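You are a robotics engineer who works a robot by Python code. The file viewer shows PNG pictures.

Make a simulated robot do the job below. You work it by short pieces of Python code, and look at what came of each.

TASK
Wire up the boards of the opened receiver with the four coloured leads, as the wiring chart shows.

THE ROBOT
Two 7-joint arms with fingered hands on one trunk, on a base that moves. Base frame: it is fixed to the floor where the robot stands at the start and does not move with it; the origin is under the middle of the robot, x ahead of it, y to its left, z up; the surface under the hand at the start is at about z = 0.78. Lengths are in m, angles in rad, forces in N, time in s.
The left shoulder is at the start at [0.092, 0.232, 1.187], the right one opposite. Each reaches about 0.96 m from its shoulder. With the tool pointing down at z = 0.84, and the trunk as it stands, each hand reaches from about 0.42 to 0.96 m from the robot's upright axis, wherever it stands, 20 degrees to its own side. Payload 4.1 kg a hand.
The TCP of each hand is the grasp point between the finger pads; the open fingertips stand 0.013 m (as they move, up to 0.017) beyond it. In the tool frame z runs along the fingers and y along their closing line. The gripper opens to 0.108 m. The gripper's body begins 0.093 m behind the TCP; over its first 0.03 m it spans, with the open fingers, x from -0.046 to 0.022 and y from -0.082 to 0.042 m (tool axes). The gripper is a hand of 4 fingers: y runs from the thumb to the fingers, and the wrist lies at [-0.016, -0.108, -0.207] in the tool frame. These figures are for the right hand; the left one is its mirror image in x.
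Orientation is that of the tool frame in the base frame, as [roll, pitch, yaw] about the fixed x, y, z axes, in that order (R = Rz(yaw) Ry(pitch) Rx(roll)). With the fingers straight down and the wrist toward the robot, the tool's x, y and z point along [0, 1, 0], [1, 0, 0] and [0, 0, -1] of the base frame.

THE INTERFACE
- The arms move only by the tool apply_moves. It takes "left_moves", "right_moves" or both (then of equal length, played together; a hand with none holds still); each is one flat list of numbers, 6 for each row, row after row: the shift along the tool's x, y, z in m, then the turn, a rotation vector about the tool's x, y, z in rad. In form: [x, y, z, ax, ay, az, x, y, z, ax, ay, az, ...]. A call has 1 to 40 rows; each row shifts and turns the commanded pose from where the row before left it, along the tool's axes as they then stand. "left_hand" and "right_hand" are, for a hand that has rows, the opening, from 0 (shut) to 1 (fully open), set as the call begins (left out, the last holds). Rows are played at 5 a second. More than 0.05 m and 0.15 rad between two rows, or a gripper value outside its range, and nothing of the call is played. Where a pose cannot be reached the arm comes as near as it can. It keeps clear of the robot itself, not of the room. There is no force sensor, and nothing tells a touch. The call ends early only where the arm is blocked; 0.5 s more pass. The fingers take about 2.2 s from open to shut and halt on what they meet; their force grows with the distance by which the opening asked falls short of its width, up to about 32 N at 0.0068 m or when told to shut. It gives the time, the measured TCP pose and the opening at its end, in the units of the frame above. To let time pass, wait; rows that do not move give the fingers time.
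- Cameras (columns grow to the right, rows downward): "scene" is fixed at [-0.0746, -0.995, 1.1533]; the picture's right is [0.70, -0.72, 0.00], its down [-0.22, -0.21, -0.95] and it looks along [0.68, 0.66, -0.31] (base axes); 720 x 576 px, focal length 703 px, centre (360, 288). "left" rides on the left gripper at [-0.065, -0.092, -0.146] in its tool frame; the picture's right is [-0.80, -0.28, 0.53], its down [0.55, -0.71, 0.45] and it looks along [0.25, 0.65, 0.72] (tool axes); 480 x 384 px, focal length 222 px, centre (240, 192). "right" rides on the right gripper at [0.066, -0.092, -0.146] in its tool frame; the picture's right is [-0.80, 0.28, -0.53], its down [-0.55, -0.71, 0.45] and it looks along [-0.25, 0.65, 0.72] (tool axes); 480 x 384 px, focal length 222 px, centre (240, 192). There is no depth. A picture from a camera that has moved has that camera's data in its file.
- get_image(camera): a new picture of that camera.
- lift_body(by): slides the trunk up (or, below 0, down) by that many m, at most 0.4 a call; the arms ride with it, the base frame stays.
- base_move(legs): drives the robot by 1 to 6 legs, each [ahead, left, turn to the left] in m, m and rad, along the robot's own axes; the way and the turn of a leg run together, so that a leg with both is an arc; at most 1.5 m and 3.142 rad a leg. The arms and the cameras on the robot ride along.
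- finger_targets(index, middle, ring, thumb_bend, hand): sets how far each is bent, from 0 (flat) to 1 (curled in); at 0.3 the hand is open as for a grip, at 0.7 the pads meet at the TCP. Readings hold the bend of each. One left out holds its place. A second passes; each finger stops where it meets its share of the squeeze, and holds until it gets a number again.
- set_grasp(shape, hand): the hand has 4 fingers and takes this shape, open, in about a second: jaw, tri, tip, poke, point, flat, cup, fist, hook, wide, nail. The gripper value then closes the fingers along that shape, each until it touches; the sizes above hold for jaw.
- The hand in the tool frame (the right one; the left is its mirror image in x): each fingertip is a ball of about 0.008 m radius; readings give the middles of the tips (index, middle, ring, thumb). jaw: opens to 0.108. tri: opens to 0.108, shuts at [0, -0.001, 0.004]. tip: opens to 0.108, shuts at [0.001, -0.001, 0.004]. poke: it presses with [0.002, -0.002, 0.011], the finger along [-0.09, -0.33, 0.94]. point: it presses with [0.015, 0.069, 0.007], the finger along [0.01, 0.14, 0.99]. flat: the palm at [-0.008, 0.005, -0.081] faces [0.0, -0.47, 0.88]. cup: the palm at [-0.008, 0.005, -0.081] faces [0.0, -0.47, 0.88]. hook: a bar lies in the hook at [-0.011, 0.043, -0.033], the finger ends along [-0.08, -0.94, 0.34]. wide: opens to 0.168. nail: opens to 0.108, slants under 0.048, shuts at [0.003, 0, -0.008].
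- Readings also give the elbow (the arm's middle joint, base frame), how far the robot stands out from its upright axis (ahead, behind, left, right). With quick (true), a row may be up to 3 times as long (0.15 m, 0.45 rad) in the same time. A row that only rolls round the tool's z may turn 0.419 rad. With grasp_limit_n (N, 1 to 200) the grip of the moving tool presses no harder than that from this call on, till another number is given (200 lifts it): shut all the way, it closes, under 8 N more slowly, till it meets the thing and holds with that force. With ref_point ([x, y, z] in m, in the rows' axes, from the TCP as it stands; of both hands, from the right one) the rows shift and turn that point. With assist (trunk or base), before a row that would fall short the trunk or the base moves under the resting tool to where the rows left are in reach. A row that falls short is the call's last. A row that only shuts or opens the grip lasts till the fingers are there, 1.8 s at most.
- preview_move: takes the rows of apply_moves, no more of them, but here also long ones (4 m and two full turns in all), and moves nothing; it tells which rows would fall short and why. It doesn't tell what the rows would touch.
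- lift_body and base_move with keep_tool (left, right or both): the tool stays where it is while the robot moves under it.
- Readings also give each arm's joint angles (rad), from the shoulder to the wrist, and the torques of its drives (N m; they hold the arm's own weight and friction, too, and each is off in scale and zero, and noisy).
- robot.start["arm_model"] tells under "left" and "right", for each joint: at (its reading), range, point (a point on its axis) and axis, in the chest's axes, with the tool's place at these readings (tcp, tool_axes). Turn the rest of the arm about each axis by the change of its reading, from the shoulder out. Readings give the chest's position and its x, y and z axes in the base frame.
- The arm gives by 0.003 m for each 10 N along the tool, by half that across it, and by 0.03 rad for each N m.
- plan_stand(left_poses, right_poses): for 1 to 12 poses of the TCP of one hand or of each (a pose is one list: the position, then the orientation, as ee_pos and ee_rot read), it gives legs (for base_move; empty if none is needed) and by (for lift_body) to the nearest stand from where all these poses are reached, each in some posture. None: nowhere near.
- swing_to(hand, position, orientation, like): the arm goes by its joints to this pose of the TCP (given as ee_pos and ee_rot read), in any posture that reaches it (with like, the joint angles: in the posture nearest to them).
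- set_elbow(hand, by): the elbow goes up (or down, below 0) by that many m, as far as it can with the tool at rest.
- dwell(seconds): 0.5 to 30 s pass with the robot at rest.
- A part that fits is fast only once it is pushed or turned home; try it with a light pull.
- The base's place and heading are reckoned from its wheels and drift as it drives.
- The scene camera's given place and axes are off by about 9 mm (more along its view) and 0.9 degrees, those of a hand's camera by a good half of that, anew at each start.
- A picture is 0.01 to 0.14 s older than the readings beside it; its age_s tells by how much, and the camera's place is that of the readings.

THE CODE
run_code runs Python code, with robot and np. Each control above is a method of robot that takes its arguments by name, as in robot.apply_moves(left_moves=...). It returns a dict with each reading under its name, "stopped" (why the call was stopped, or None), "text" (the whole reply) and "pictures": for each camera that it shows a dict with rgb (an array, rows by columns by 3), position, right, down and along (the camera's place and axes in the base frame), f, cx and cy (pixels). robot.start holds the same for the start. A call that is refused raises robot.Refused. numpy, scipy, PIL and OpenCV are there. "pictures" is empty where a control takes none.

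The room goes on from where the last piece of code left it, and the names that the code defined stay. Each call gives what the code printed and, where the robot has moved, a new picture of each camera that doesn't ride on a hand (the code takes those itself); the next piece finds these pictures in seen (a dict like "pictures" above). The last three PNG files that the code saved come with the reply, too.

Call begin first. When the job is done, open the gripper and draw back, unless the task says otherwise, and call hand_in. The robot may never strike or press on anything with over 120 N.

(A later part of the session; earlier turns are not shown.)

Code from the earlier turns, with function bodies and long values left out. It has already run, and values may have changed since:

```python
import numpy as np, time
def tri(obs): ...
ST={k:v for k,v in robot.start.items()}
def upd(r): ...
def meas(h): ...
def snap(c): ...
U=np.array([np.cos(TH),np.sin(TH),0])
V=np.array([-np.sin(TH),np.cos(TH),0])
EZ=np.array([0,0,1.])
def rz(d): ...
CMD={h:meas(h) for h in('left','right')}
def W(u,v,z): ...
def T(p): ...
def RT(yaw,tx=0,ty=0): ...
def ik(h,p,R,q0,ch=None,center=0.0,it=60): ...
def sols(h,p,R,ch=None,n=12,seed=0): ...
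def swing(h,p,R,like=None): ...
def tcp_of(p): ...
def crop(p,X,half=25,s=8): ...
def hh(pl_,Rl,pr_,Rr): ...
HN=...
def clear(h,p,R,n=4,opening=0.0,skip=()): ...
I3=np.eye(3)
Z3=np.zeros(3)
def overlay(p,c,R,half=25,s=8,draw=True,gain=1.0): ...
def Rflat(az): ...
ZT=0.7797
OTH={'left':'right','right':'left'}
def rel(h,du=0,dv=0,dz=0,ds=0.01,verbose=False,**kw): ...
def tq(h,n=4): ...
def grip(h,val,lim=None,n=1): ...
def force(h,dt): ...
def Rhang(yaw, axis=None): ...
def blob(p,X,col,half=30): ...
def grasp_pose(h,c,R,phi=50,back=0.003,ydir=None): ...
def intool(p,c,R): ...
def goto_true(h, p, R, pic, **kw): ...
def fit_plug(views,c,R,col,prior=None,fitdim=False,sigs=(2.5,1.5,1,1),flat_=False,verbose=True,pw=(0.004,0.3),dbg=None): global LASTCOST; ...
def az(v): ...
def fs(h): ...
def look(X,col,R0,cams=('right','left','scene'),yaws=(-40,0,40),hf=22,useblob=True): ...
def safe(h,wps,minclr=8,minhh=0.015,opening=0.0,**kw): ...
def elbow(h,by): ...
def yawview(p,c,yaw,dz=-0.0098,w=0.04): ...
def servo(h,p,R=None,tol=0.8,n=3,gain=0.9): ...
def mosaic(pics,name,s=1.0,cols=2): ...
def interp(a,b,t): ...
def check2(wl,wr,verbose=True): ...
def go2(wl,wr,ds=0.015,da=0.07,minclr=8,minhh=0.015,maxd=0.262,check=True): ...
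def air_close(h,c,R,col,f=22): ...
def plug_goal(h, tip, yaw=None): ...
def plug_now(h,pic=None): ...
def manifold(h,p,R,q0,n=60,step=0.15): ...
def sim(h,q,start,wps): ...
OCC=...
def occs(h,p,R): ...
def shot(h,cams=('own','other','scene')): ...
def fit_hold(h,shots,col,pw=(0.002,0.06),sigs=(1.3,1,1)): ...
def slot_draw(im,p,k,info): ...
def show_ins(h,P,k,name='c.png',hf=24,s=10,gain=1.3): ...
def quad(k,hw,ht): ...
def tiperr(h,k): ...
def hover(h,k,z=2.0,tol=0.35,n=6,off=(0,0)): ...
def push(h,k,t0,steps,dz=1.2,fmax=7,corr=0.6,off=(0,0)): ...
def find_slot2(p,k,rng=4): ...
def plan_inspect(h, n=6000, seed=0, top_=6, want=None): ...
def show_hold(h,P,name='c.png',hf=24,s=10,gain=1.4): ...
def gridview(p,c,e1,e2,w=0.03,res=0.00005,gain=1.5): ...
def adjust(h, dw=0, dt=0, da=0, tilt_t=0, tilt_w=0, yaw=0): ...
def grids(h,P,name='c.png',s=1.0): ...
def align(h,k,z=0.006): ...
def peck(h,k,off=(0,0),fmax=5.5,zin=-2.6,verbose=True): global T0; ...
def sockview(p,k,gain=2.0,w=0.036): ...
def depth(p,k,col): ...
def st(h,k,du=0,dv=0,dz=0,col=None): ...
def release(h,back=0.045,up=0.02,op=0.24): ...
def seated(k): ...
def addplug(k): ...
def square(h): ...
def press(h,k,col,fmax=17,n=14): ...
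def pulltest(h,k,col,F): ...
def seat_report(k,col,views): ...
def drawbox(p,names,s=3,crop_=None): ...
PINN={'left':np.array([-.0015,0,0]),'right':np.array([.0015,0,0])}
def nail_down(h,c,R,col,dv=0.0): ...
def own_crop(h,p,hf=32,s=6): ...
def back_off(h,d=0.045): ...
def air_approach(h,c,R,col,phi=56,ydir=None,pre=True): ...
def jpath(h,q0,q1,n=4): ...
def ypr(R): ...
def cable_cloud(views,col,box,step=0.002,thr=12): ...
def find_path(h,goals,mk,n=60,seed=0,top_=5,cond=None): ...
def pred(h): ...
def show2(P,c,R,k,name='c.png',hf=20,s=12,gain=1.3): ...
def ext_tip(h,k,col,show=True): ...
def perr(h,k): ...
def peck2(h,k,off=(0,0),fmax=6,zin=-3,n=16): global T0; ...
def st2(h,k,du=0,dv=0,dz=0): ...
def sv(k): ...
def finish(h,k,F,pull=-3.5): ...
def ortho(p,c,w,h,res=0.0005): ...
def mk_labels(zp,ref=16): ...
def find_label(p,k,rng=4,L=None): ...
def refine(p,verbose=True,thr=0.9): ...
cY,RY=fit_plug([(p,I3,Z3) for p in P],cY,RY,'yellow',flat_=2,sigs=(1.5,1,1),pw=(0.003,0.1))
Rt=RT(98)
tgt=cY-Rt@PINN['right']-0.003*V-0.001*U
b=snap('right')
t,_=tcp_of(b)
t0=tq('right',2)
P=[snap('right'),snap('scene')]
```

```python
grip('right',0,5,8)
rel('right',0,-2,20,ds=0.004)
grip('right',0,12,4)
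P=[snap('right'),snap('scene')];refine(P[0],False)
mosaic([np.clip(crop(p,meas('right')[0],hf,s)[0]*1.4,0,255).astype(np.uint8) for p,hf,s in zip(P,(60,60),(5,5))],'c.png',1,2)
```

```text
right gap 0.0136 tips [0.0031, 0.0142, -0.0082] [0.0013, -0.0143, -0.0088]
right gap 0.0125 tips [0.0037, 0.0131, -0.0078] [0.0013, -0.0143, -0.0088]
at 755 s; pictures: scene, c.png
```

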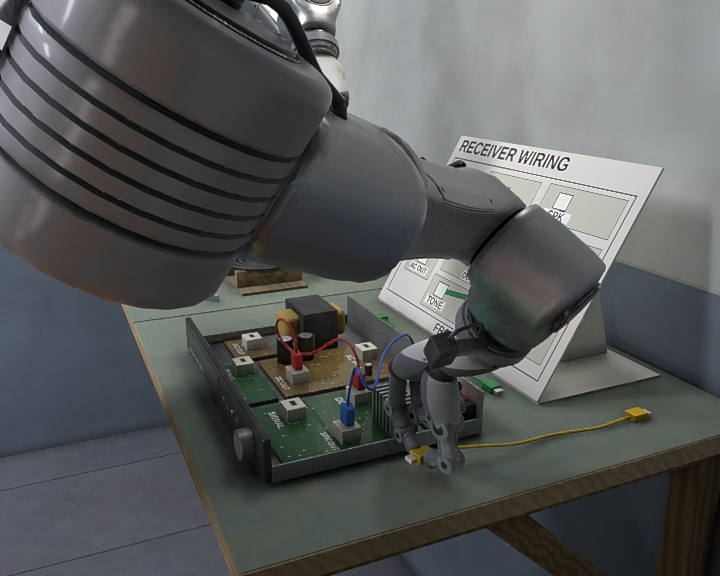

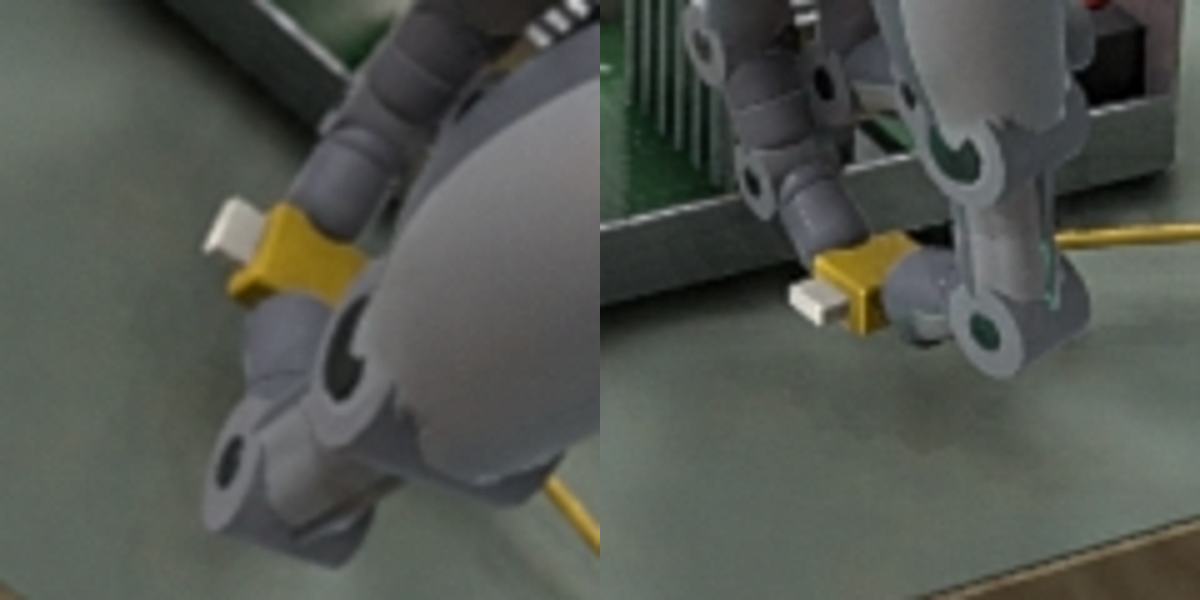

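```python
safe('right',[(W(.60,-.458,.87),RT(95))],ds=0.006,minclr=-10)
safe('right',[(W(.66,-.458,1.02),RT(92)),(W(.65,-.458,1.10),RT(90,0,5)),(W(.60,-.45,1.19),RT(90,0,8))],ds=0.012)
print(ST['right_finger_gap'])
cH=W(.60,-.23,.92)
for yaw in (50,70,90,110,130):
    pg,Rg=grasp_pose('left',cH,Rhang(yaw),-21)
    x=hh(pg,Rg,W(.54,-.23,1.16),RT(90,0,5))
    print(yaw,ypr(Rg),(x[0],HN[x[1]],HN[x[2]]),[(round(m,2),q.round(1)) for m,q,P in sols('left',pg,Rg,n=14)][:2])
```

```text
right clear (13.4, 'table', 'ixT') hands (0.285, 'ixPIP', 'rMCP') joint margin 0.83 [ 0.7  1.  -0.9  1.7  1.7 -1.1 -1.1]
right uvz [ 0.6008 -0.4583  0.8709] err [ 0.8 -0.3  0.9] deg [0.21 0.02 0.12] gap 0.0125 q [ 0.66  0.97 -0.9   1.7   1.69 -1.06 -1.08]
right clear (63.3, 'sink', 'ixT') hands (0.26, 'rMCP', 'ixMCP') joint margin 0.58 [ 1.1  1.2 -0.7  1.8  2.1 -1.4 -0.6]
right uvz [ 0.6007 -0.4492  1.1895] err [ 0.7  0.8 -0.5] deg [0.09 0.14 0.18] gap 0.0124 q [ 1.06  1.19 -0.69  1.86  2.09 -1.43 -0.61]
0.0124
50 [-130.    0.  -21.] (np.float64(0.111), 'cam', 'rPIP') [(np.float64(0.48), array([ 1.3,  0.2, -1.8,  0.5, -0.6,  1.5,  1.4])), (np.float64(0.45), array([ 1.3,  0.2, -1.3,  0.9,  2. , -1.6, -1.3]))]
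70 [-110.    0.  -21.] (np.float64(0.103), 'cam', 'rPIP') [(np.float64(0.73), array([ 1.3,  0.4, -1.7,  0.8, -0.7,  1.3,  1.7])), (np.float64(0.64), array([ 1.2,  0.4, -1.2,  1.2,  1.9, -1.4, -0.9]))]
90 [-90.   0. -21.] (np.float64(0.088), 'cam', 'ixT') [(np.float64(0.9), array([ 1.2,  0.5, -1.6,  1. , -0.8,  1. ,  2. ])), (np.float64(0.86), array([ 1. ,  0.5, -1.1,  1.4,  1.8, -1.1, -0.6]))]
110 [-70.   0. -21.] (np.float64(0.071), 'cam', 'ixT') [(np.float64(0.87), array([ 1. ,  0.6, -1.2,  1.6,  1.5, -0.9, -0.1])), (np.float64(0.76), array([ 1.3,  0.6, -1.8,  1.3, -0.6,  0.6,  2.2]))]
130 [-50.   0. -21.] (np.float64(0.055), 'cam', 'ixT') [(np.float64(0.7), array([ 0.9,  0.7, -1.2,  1.8,  1.1, -0.8,  0.5]))]
at 765 s; pictures: scene
```

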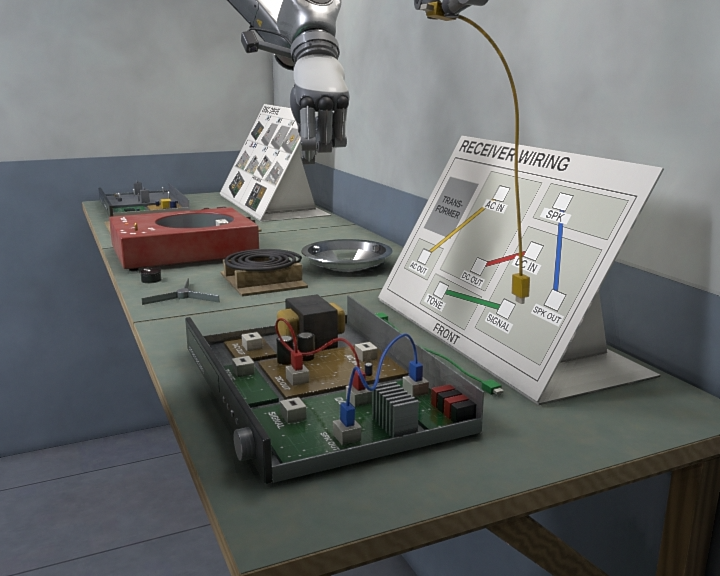

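```python
gW=(W(.64,-.08,1.0),RT(-90,0,-15))
q1=ik('left',*gW,[1.0,0.6,-1.1,1.4,1.8,-1.1,-0.6])[0];print(q1.round(2))
for p,R in jpath('left',ST['left_joint angles'],q1,6): print(T(p).round(3),clear('left',p,R,1))
swing('left',*gW,like=q1)
upd(robot.set_grasp(shape='tip',hand='left'));grip('left',0.36,None,5)
safe('right',[(W(.54,-.25,1.19),RT(90,0,8)),(W(.54,-.235,1.165),RT(90,0,8))],ds=0.012)
upd(robot.dwell(seconds=3))
P=[snap('left'),snap('right'),snap('scene')]
mosaic([p['rgb'] for p in P[:2]],'d.png',1.6,2)
```

```text
[ 1.05  0.8  -1.02  1.54  1.91 -1.25 -0.71]
[ 0.722 -0.148  1.072] [(181.4, 'chart', 'thT')]
[ 0.806 -0.142  1.099] [(122.4, 'chart', 'ixT')]
[ 0.842 -0.099  1.08 ] [(78.2, 'chart', 'ixT')]
[ 0.815 -0.065  1.032] [(76.3, 'chart', 'ixT')]
[ 0.737 -0.062  0.994] [(115.3, 'chart', 'rPIP')]
[ 0.64 -0.08  1.  ] [(145.5, 'trafo', 'ixT')]
left uvz [ 0.639  -0.08    0.9997] err [-1.  -0.  -0.3] deg [0.03 0.07 0.1 ] gap 0.0 q [ 1.03  0.8  -0.97  1.56  1.88 -1.28 -0.69]
left gap 0.0377 tips [0.0003, 0.0265, 0.0035] [0.0018, -0.0271, 0.0034]
right clear (315.6, 'pDCOUT', 'ixT') hands (0.132, 'ixMCP', 'rPIP') joint margin 0.40 [ 1.2  0.9 -0.9  2.1  1.8 -1.2 -0.1]
right uvz [ 0.5398 -0.2365  1.1669] err [-0.2 -1.5  1.9] deg [ 0.37 -0.04  0.2 ] gap 0.0126 q [ 1.21  0.88 -0.89  2.13  1.78 -1.19 -0.08]
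at 781 s; pictures: scene, d.png
```

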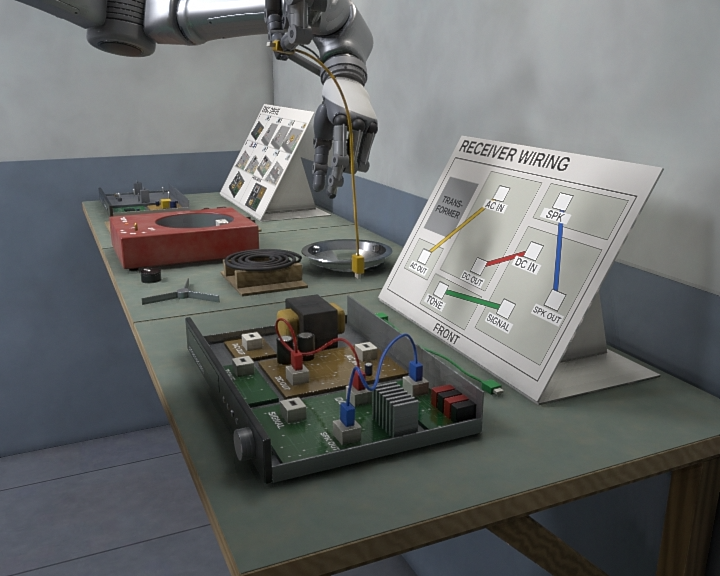

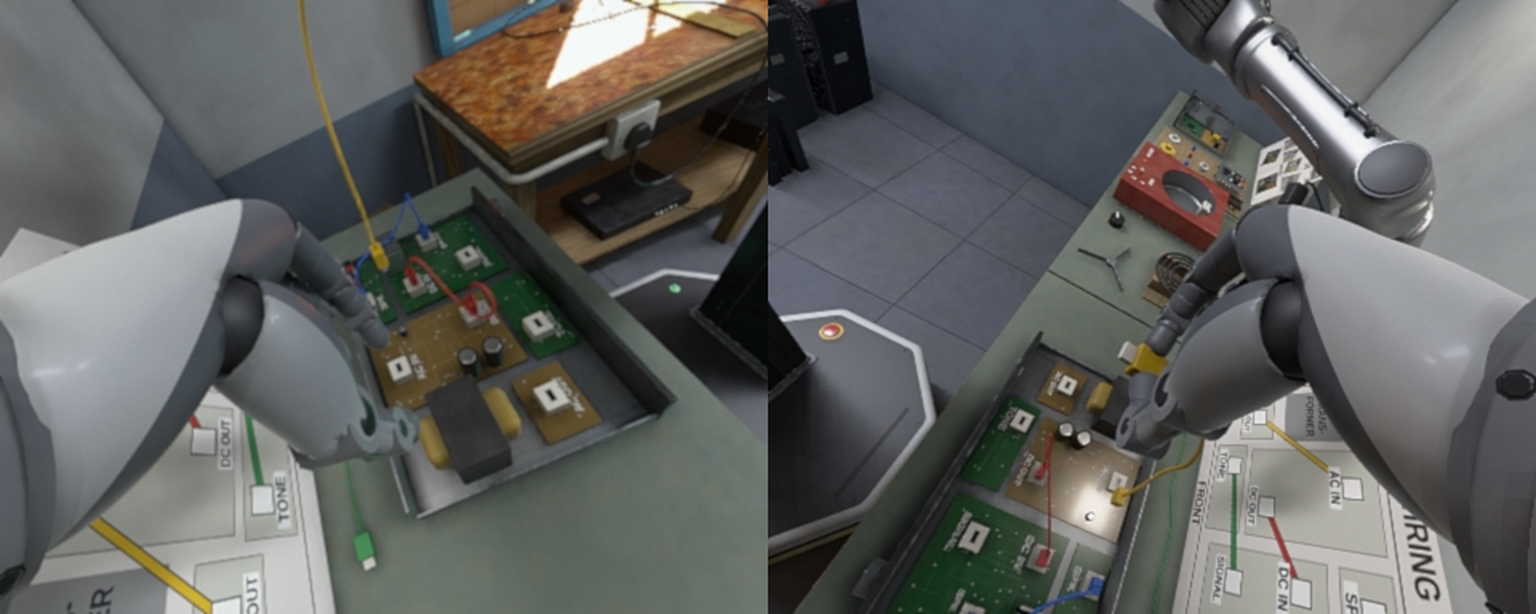

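```python
refine(P[0],False);refine(P[1],False)
X,r=tri([(P[0],380/1.6,255/1.6),(P[1],(1119-768)/1.6,497/1.6),(P[2],358,264)]);print(T(X),r)
cP,RP,P=look(X,'yellow',Rhang(90),yaws=(-60,-30,0,30,60,90))
```

```text
[ 0.6188 -0.2391  0.933 ] [array([-0.3,  0.3]), array([-0.3,  0.1]), array([-0.3, -0.4])]
blob [ 0.6199 -0.2382  0.9323] [array([-0.2, -0.2]), array([-0.1,  0. ]), array([ 0.3, -0.2])]
   [ 0.6188 -0.2399  0.9317] yaw 156.2 [ 0.056  0.025 -0.998] cost 0.915
   [ 0.6196 -0.2386  0.9322] yaw 90.9 [ 0.037  0.026 -0.999] cost 0.526
   [ 0.6196 -0.2387  0.9322] yaw 89.0 [ 0.013  0.012 -1.   ] cost 0.505
   [ 0.621  -0.2382  0.9312] yaw 53.5 [-0.079 -0.007 -0.997] cost 0.948
   [ 0.621  -0.2359  0.9313] yaw 34.4 [ 0.036 -0.067 -0.997] cost 0.868
   [ 0.6189 -0.2397  0.9314] yaw -23.4 [ 0.049  0.003 -0.999] cost 0.923
at 781 s; pictures: c.png
```

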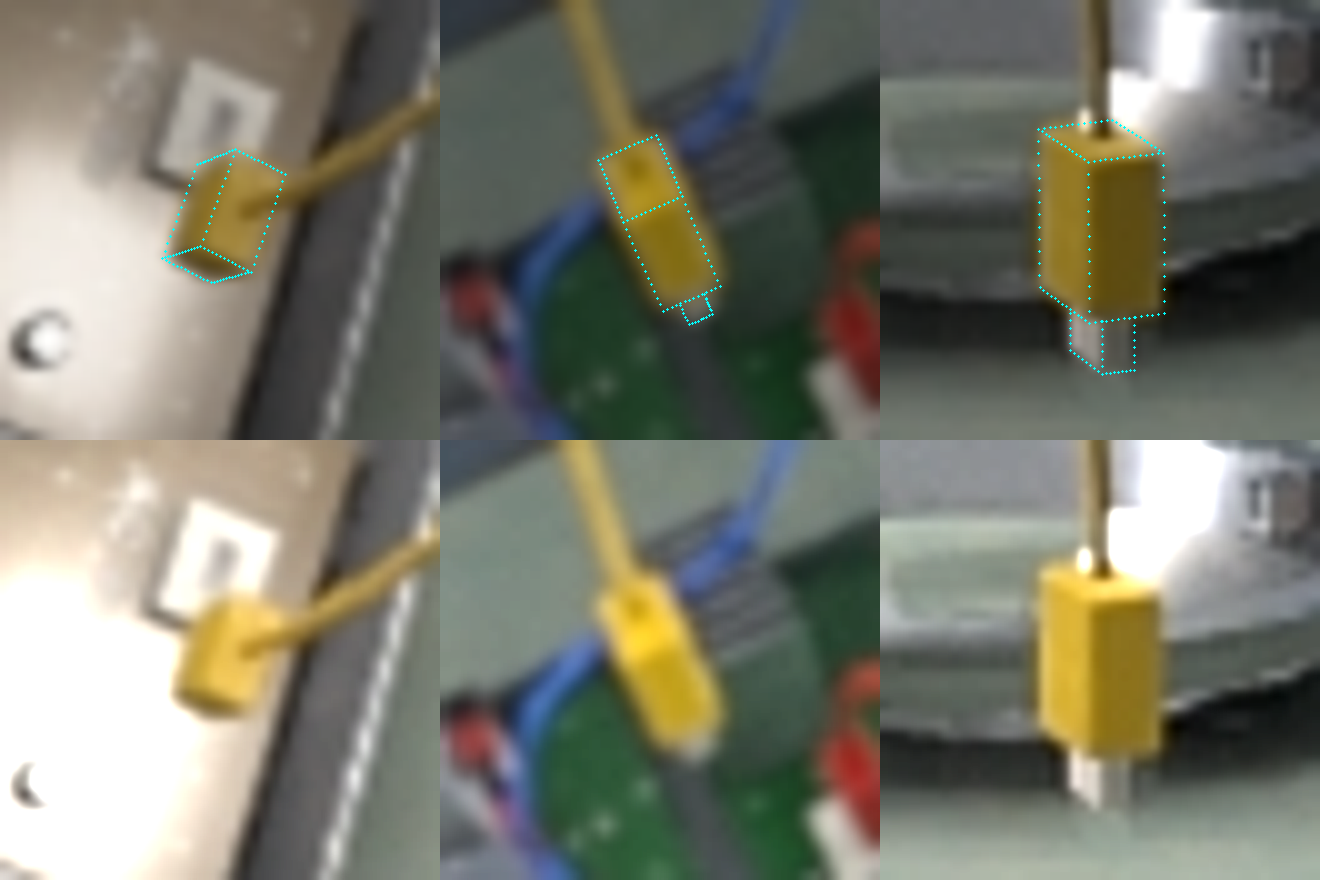

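```python
def air_approach(h,c,R,col,phi=56,ydir=None,back=0.003):
    o=OTH[h];pg,Rg=grasp_pose(h,c,R,phi,back=back,ydir=ydir)
    hz=Rg[:,2]-R[:,2]*(R[:,2]@Rg[:,2]);hz/=np.linalg.norm(hz)
    safe(h,[(pg-0.04*hz,Rg)],opening=0.02,ds=0.012,da=0.07,grip=0.36)
    b=snap(h);refine(b,False)
    goto_true(h,pg-0.004*hz,Rg,b,ds=0.006,da=0.05,verbose=False)
    b=servo(h,pg,n=2)
    grip(h,0.23,None,4)
    b=servo(h,pg,n=2);P=[b,snap(o),snap('scene')];refine(P[1],False)
    print('plug in tool',(intool(b,c,R)[0]*1000).round(1),'want',(Rg.T@(c-pg)*1000).round(1))
    mosaic([overlay(P[0],c,R,44,5,d,gain=1.3) if i==0 else overlay(P[1],c,R,22,10,d) if i==1 else overlay(P[2],c,R,36,6,d) for d in (True,False) for i in range(3)],'c.png',1,3)
    return P
pg,Rg=grasp_pose('left',cP,RP,-20,back=0.004);print(T(pg),ypr(Rg))
safe('left',[(W(.675,-.16,.96),Rg)],opening=0.02,ds=0.015)
P=air_approach('left',cP,RP,'yellow',-20,back=0.004)
```

```text
[ 0.6215 -0.2388  0.9387] [-91.    0.7 -19.3]
left clear (113.0, 'trafo', 'thT') hands (0.135, 'ixMCP', 'rPIP') joint margin 0.67 [ 1.1  0.5 -1.   1.2  1.9 -1.3 -0.8]
left uvz [ 0.6738 -0.158   0.9607] err [-1.2  2.   0.7] deg [ 0.2  -0.12 -0.01] gap 0.0377 q [ 1.12  0.52 -1.01  1.22  1.86 -1.34 -0.75]
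left clear (95.5, 'pSPK', 'ixT') hands (0.105, 'cam', 'rPIP') joint margin 0.67 [ 1.1  0.4 -1.1  1.1  1.8 -1.3 -0.7]
left uvz [ 0.664  -0.2401  0.9403] err [ 2.5 -0.6  1.1] deg [ 0.31 -0.12 -0.05] gap 0.0377 q [ 1.13  0.38 -1.05  1.15  1.8  -1.26 -0.69]
  to go [-1.8 -0.5 -0.5]
  to go [-0.4  0.2 -0.7]
  to go [ 0.2 -0.3  0.6]
left gap 0.0238 tips [0.0006, 0.0199, 0.004] [0.0012, -0.0212, 0.0031]
  to go [ 0.3 -0.4  0.4]
plug in tool [0.5 0.3 6.3] want [ 0.4 -0.   6.8]
at 790 s; pictures: scene, c.png
```

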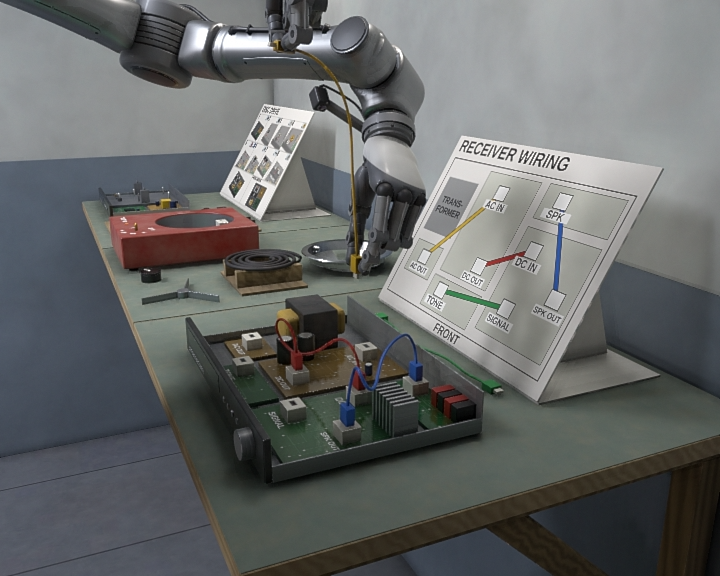

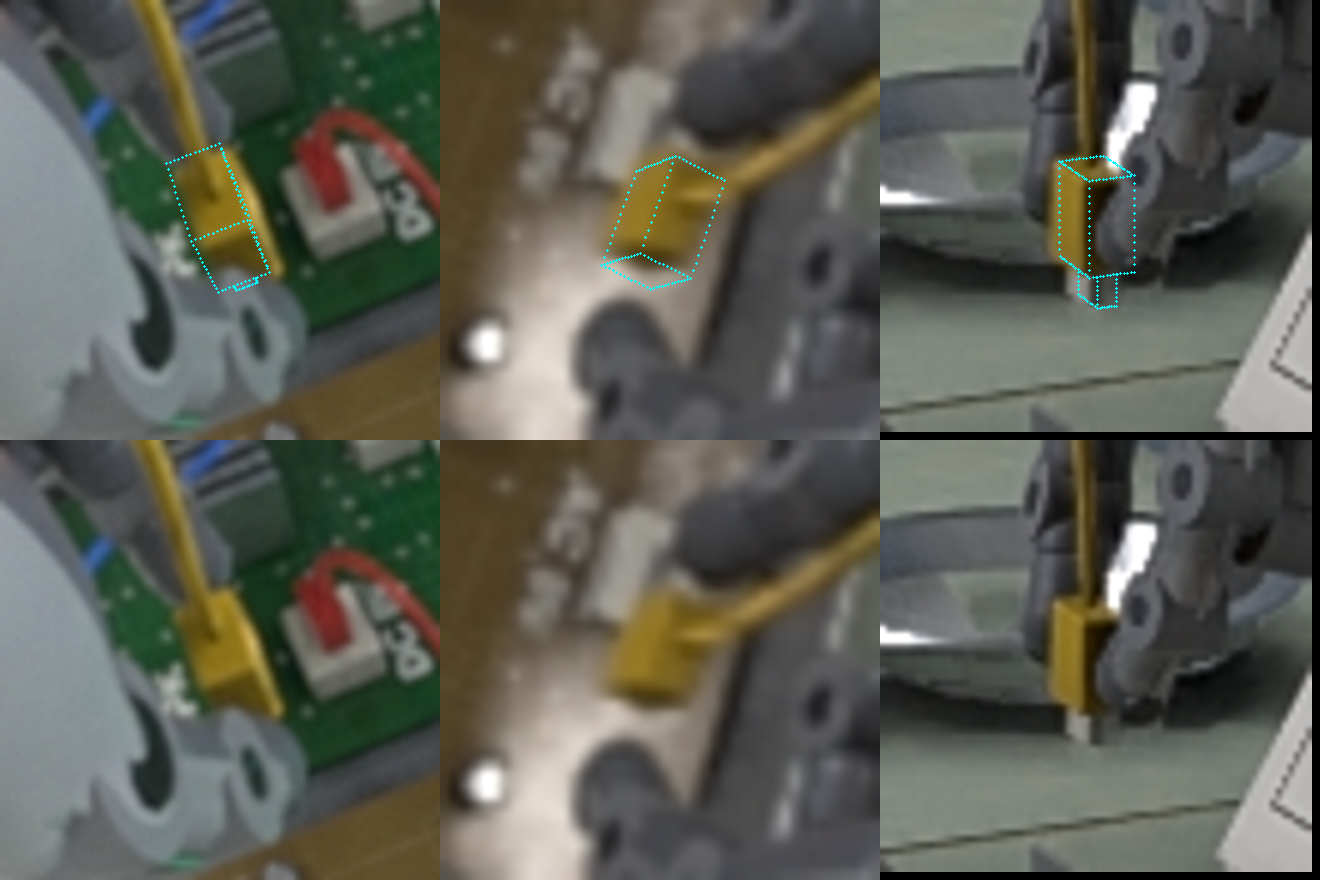

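```python
def refit_air(h,c,R,col,op=0.016,pw=(0.003,0.08)):
    P=[snap(h),snap(OTH[h]),snap('scene')];refine(P[0],False);refine(P[1],False)
    t,M=tcp_of(P[0]);S=OCC.copy();S[:,1]+=np.sign(S[:,1])*op/2
    if h=='left': S[:,0]*=-1
    oc=[(t+M@s[:3],s[3]) for s in S]
    c2,R2=fit_plug([(p,I3,Z3,oc) for p in P],c,R,col,sigs=(1.5,1,1),pw=pw)
    print('moved',(T(c2-c)*1000).round(1),'yaw %.1f -> %.1f'%(az(R[:,0]),az(R2[:,0])),T(R2[:,2]).round(3),'in tool',(M.T@(c2-t)*1000).round(1))
    mosaic([overlay(P[0],c2,R2,44,5,d,gain=1.3) if i==0 else overlay(P[1],c2,R2,22,10,d) if i==1 else overlay(P[2],c2,R2,36,6,d) for d in (True,False) for i in range(3)],'c.png',1,3)
    return c2,R2,P
upd(robot.dwell(seconds=2))
c2,R2,P=refit_air('left',cP+W(-1.5,1.5,0)/1000,RP,'yellow')
print(T(meas('right')[0]))
mosaic([crop(P[0],W(.62,-.239,1.0),120,3)[0],crop(P[1],W(.62,-.239,1.02),60,6)[0],crop(P[2],W(.62,-.239,1.02),90,4)[0]],'d.png',0.8,3)
```

```text
px [497, 242, 406] cost/px 0.683
moved [-0.2  0.3 -0.1] yaw 89.0 -> 94.2 [ 0.067  0.028 -0.997] in tool [-1.1 -1.5  7. ]
[ 0.5401 -0.2377  1.1667]
at 792 s; pictures: scene, c.png, d.png
```

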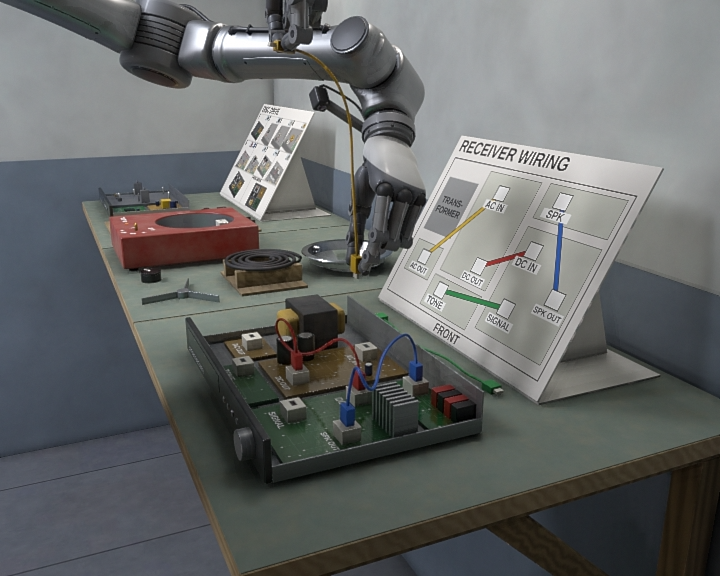

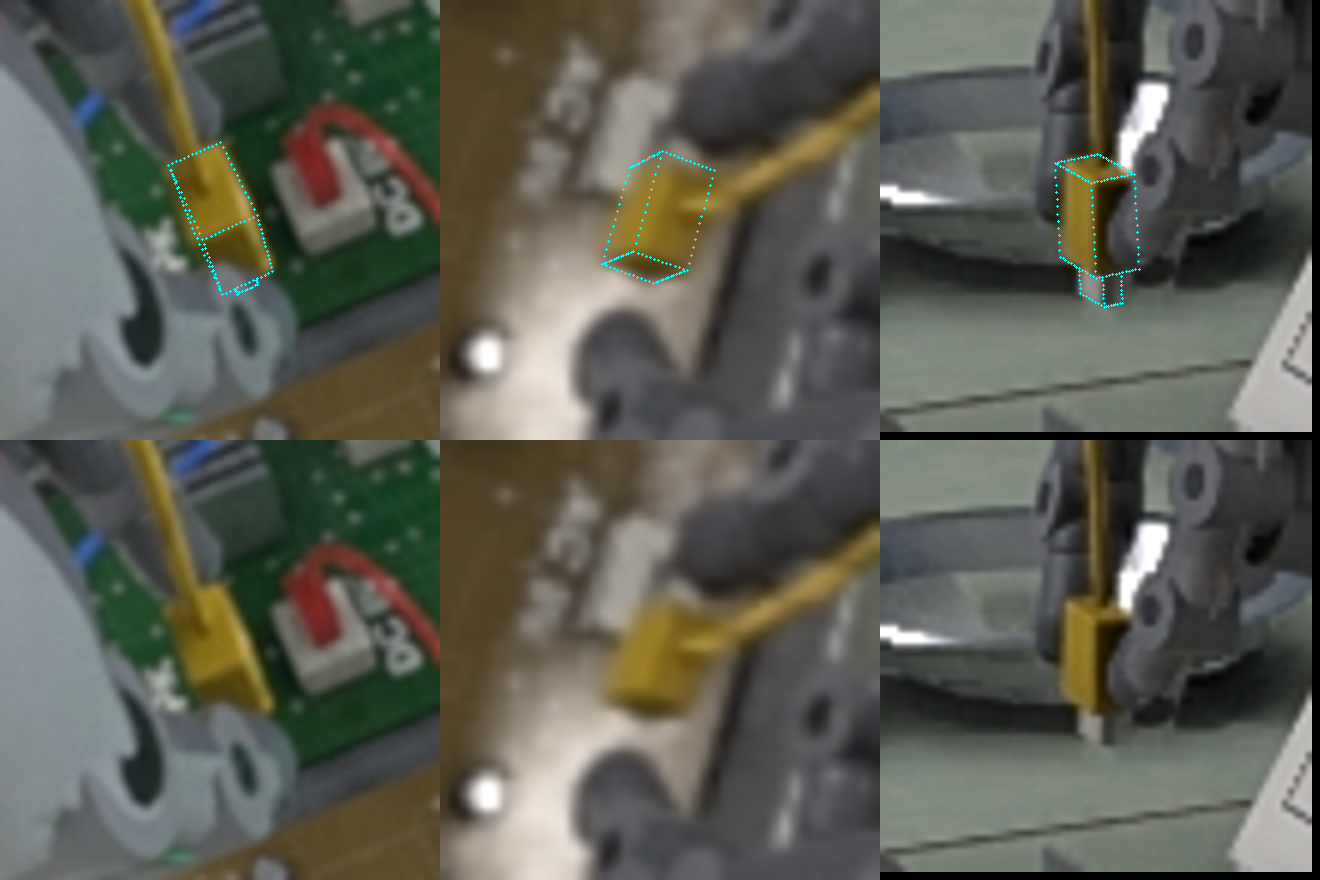

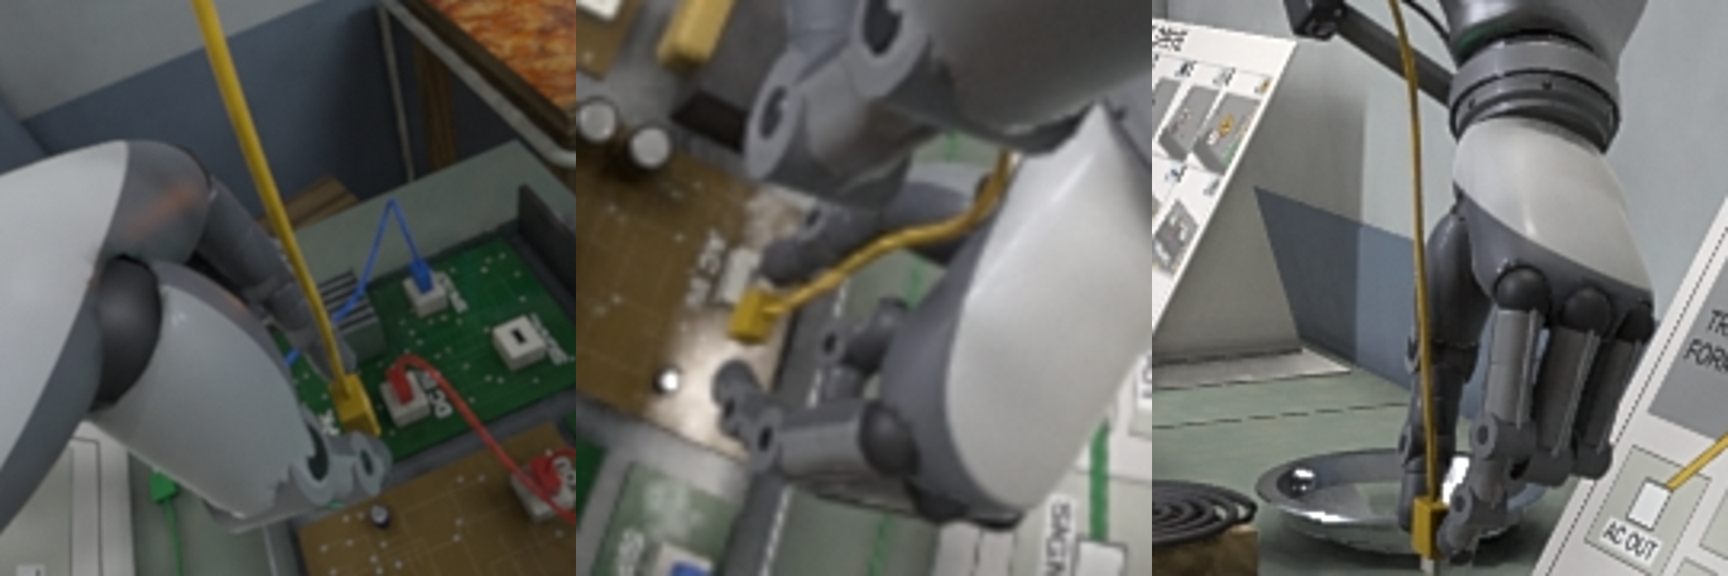

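```python
cP=c2
pg,Rg=grasp_pose('left',cP,RP,-20,back=0.004)
b=servo('left',pg,n=3,tol=0.7)
air_close('left',cP,RP,'yellow');print(ST['left_finger_gap'],ST['right_finger_gap'])
```

```text
to go [-1.4  1.5  0.4]
  to go [-0.1  0.8 -0.8]
  to go [-1.1  0.1  0.5]
  to go [ 0.4 -0.3 -0.6]
left gap 0.0108 tips [-0.0006, 0.0126, 0.0047] [-0.0004, -0.0145, 0.0029]
left gap 0.0103 tips [-0.0013, 0.0122, 0.0036] [0.0, -0.0131, 0.0031]
0.0103 0.0116
at 798 s; pictures: scene, c.png
```

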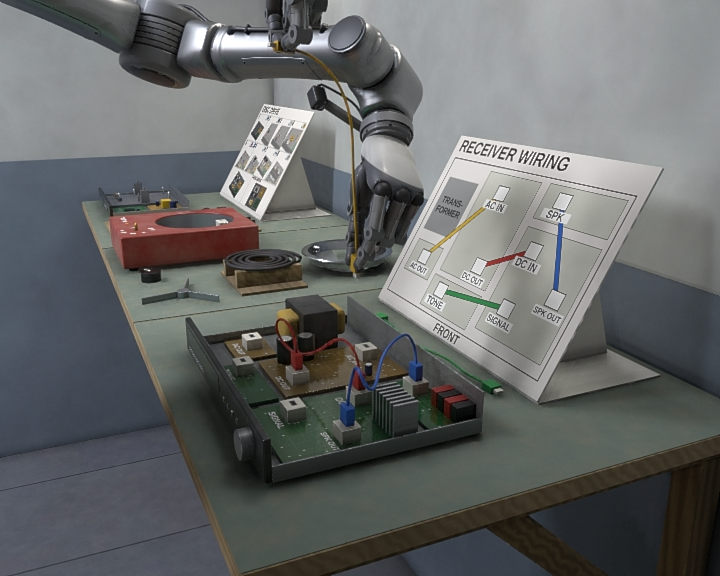

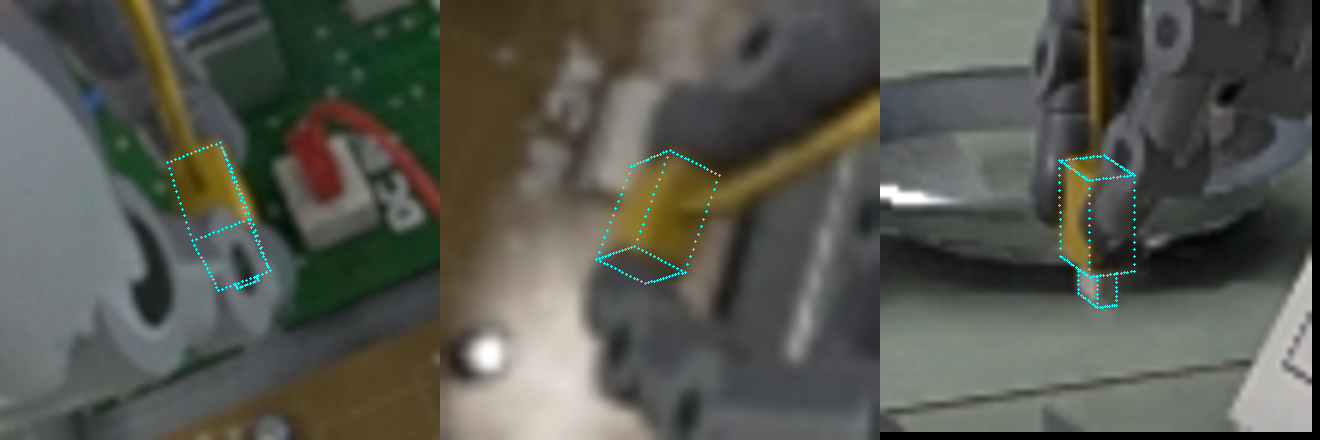

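```python
wl=[(W(.66,-.16,.98),RT(-90,0,0)),(W(.71,-.14,1.07),RT(-90,0,35)),(W(.74,-.18,1.16),RT(-90,0,62))]
wr=[(W(.57,-.30,1.13),RT(90,0,0)),(W(.61,-.33,1.03),RT(95,0,-30)),(W(.655,-.235,.95),RT(100,0,-58))]
for n in (1,2,3): print(check2(wl[:n],wr[:n]))
for h,w in (('left',wl),('right',wr)): print(sim(h,ST[h+'_joint angles'],CMD[h],w))
```

```text
clear {'left': (106.9, 'pDCIN', 'ixT'), 'right': (281.2, 'pDCIN', 'ixT')} hands (0.091, 'cam', 'mPIP') arms 0.091 max dist 0.235 margins {'left': 0.83, 'right': 0.37} [ 1.   0.7 -1.1  1.7  1.6 -1.  -0.6] [ 1.1  1.  -0.9  2.1  1.7 -1.1 -0.3]
(106.9, np.float64(0.09057254858760792), np.float64(0.3687654706465815), np.float64(0.23459841769618534))
clear {'left': (106.9, 'pDCIN', 'ixT'), 'right': (180.8, 'pDCIN', 'ixT')} hands (0.077, 'ixMCP', 'mPIP') arms 0.077 max dist 0.235 margins {'left': 0.53, 'right': 0.26} [ 1.   0.8 -1.   2.   0.9 -0.8 -0.4] [ 0.8  1.  -1.   2.2  1.  -0.8 -0.5]
(106.9, np.float64(0.07672864625680995), np.float64(0.2606028125575448), np.float64(0.23459841769618534))
clear {'left': (106.9, 'pDCIN', 'ixT'), 'right': (110.1, 'pSPK', 'thT')} hands (0.077, 'ixMCP', 'mPIP') arms 0.077 max dist 0.235 margins {'left': 0.48, 'right': 0.26} [ 0.9  0.7 -1.   2.   0.4 -0.8 -0.4] [ 0.5  0.7 -1.   2.   0.3 -0.5 -0.7]
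(106.9, np.float64(0.07672864625680995), np.float64(0.2606028125575448), np.float64(0.23459841769618534))
(0.48, array([ 0.92,  0.73, -0.98,  2.03,  0.38, -0.83, -0.38]), array([0.41, 0.22, 1.18]))
(0.26, array([ 0.49,  0.65, -1.01,  1.96,  0.26, -0.54, -0.66]), array([ 0.31, -0.64,  1.05]))
at 798 s; pictures: none, as the robot has not moved
```

```python
go2(wl,wr,ds=0.012,da=0.06)
P=[snap('left'),snap('right')]
mosaic([p['rgb'] for p in P],'c.png',1.5,2)
```

```text
clear {'left': (106.9, 'pDCIN', 'ixT'), 'right': (110.1, 'pSPK', 'thT')} hands (0.077, 'ixMCP', 'mPIP') arms 0.077 max dist 0.235 margins {'left': 0.48, 'right': 0.26} [ 0.9  0.7 -1.   2.   0.4 -0.8 -0.4] [ 0.5  0.7 -1.   2.   0.3 -0.5 -0.7]
left uvz [ 0.7376 -0.1794  1.1584] err [-2.4  0.6 -1.6] deg [-0.53  0.06 -0.13] gap 0.009 q [ 0.9   0.73 -0.96  2.04  0.37 -0.82 -0.39]
right uvz [ 0.6555 -0.2338  0.9512] err [0.5 1.2 1.2] deg [ 0.06 -0.09  0.18] gap 0.0121 q [ 0.48  0.64 -1.    1.95  0.25 -0.54 -0.67]
at 808 s; pictures: scene, c.png
```

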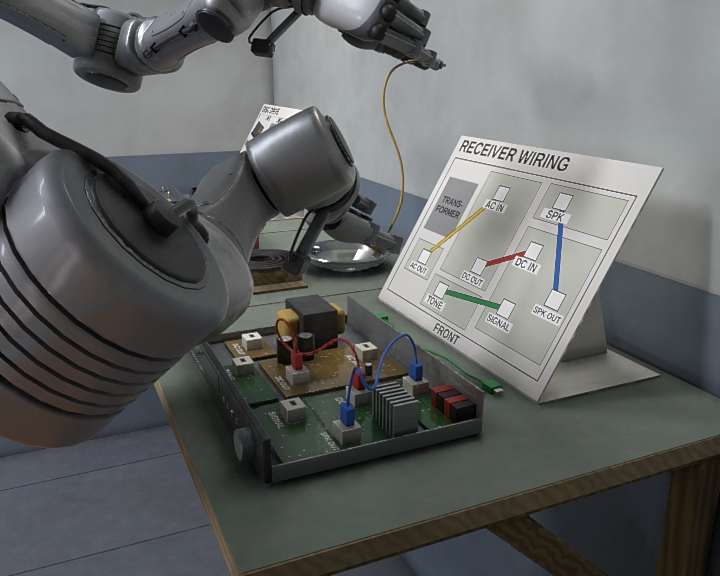

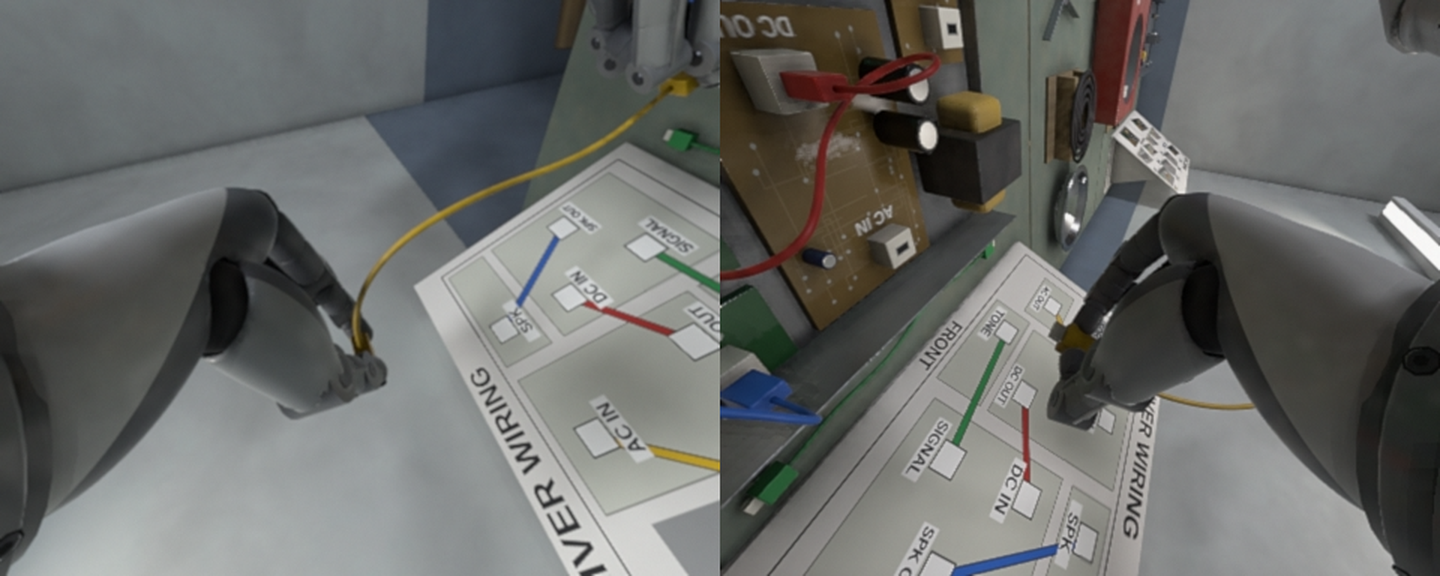

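```python
grip('right',0.4,None,6)
p,R=CMD['right']
safe('right',[(p-0.045*R[:,2]-0.02*EZ,R)],ds=0.008)
upd(robot.set_grasp(shape='tip',hand='right'));grip('right',0.36,None,4)
upd(robot.dwell(seconds=4))
P=[snap('left'),snap('right'),snap('scene')]
print(refine(P[0],False),refine(P[1],False))
mosaic([p['rgb'] for p in P[:2]],'c.png',1.5,2)
```

```text
right gap 0.0436 tips [0.0001, 0.0287, -0.0081] [-0.0012, -0.0299, -0.0084]
right clear (110.2, 'pSPK', 'thT') hands (0.146, 'ixMCP', 'palm2') joint margin 0.46 [ 0.4  0.7 -1.   2.1  0.2 -0.6 -0.7]
right uvz [ 0.6192 -0.2399  0.9561] err [1.7 1.7 2.3] deg [ 0.04 -0.15  0.02] gap 0.0436 q [ 0.41  0.66 -1.    2.06  0.19 -0.59 -0.65]
right gap 0.0403 tips [0.0, 0.0271, 0.0045] [-0.0022, -0.0279, 0.003]
0 6
at 821 s; pictures: scene, c.png
```

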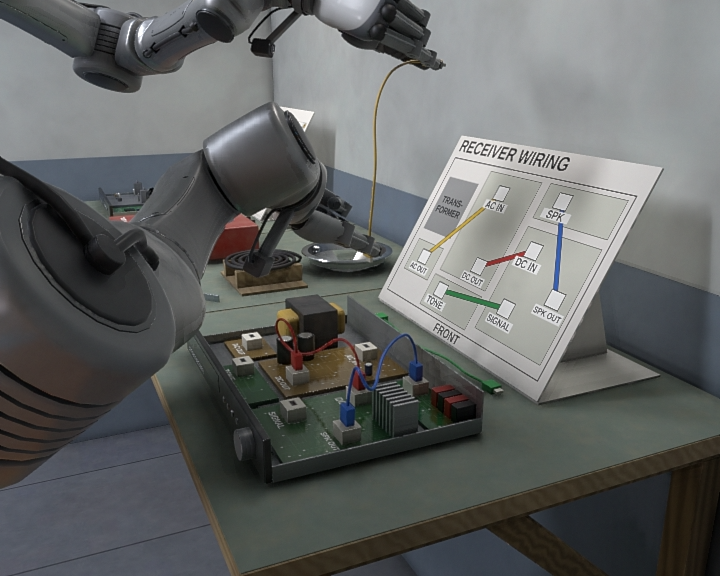

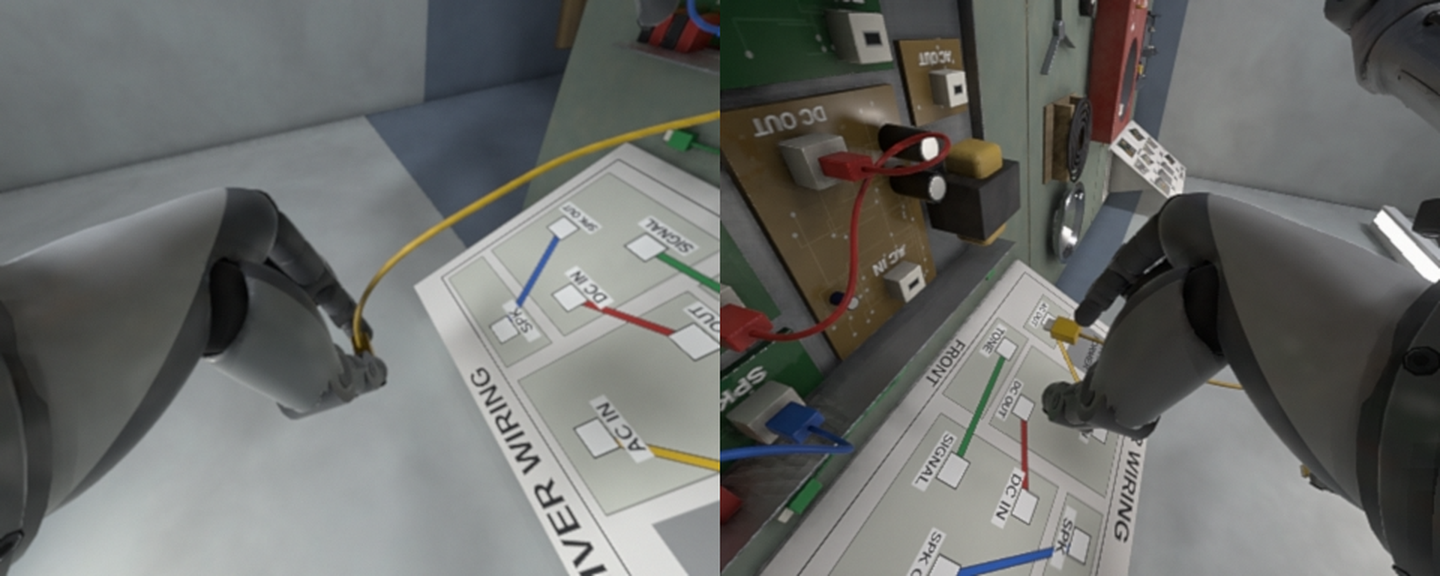

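```python
pA=P[1]
safe('right',[(W(.585,-.235,.965),RT(75,0,-58))],ds=0.012,opening=0.02)
upd(robot.dwell(seconds=1.5))
pB=snap('right');print(refine(pB,False));pS=snap('scene')
X,r=tri([(pA,(1065-720)/1.5,330/1.5),(pS,370,243)]);print(T(X),r)
X,r=tri([(p,*blob(p,X,'yellow')) for p in (pA,pB,pS)]);print(T(X),r)
def multi(P,X,col,R0,yaws,hf=22):
    best=None
    for y in yaws:
        c,R=fit_plug([(p,I3,Z3) for p in P],X,R0@rz(y),col,sigs=(1.8,1,1),verbose=False,pw=(0.004,0.5));print('  ',T(c),'yaw %.1f'%az(R[:,0]),T(R[:,2]).round(3),'cost %.3f'%LASTCOST)
        if best is None or LASTCOST<best[0]: best=(LASTCOST,c,R)
    _,c,R=best
    mosaic([overlay(p,c,R,hf,10) for p in P]+[overlay(p,c,R,hf,10,False,1.5) for p in P],'c.png',1,len(P));return c,R
cP,RP=multi([pA,pB,pS],X,'yellow',Rhang(90),(-60,-30,0,30,60,90))
```

```text
right clear (110.4, 'pDCIN', 'thT') hands (0.128, 'cam', 'rMCP') joint margin 0.42 [ 0.2  0.3 -0.9  2.1 -0.3 -1.  -0.5]
right uvz [ 0.5843 -0.236   0.9658] err [-0.7 -1.   0.8] deg [ 0.09 -0.07  0.3 ] gap 0.0403 q [ 0.18  0.32 -0.91  2.09 -0.34 -0.99 -0.49]
5
[ 0.6573 -0.19    0.9388] [array([3.6, 0.3]), array([0.4, 3.2])]
[ 0.655  -0.1936  0.9365] [array([0.3, 0.3]), array([-0. , -0.2]), array([-0.1,  0.2])]
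   [ 0.6554 -0.1937  0.9364] yaw 164.5 [-0.029  0.08  -0.996] cost 0.706
   [ 0.6548 -0.1939  0.9367] yaw 100.6 [ 0.055  0.08  -0.995] cost 0.551
   [ 0.6549 -0.1937  0.9367] yaw 99.6 [ 0.042  0.079 -0.996] cost 0.549
   [ 0.6549 -0.1937  0.9367] yaw 99.4 [ 0.04   0.079 -0.996] cost 0.554
   [ 0.6545 -0.1963  0.9365] yaw 25.1 [-0.055  0.028 -0.998] cost 0.641
   [ 0.6554 -0.1938  0.9364] yaw -15.0 [-0.021  0.091 -0.996] cost 0.695
at 824 s; pictures: scene, c.png
```

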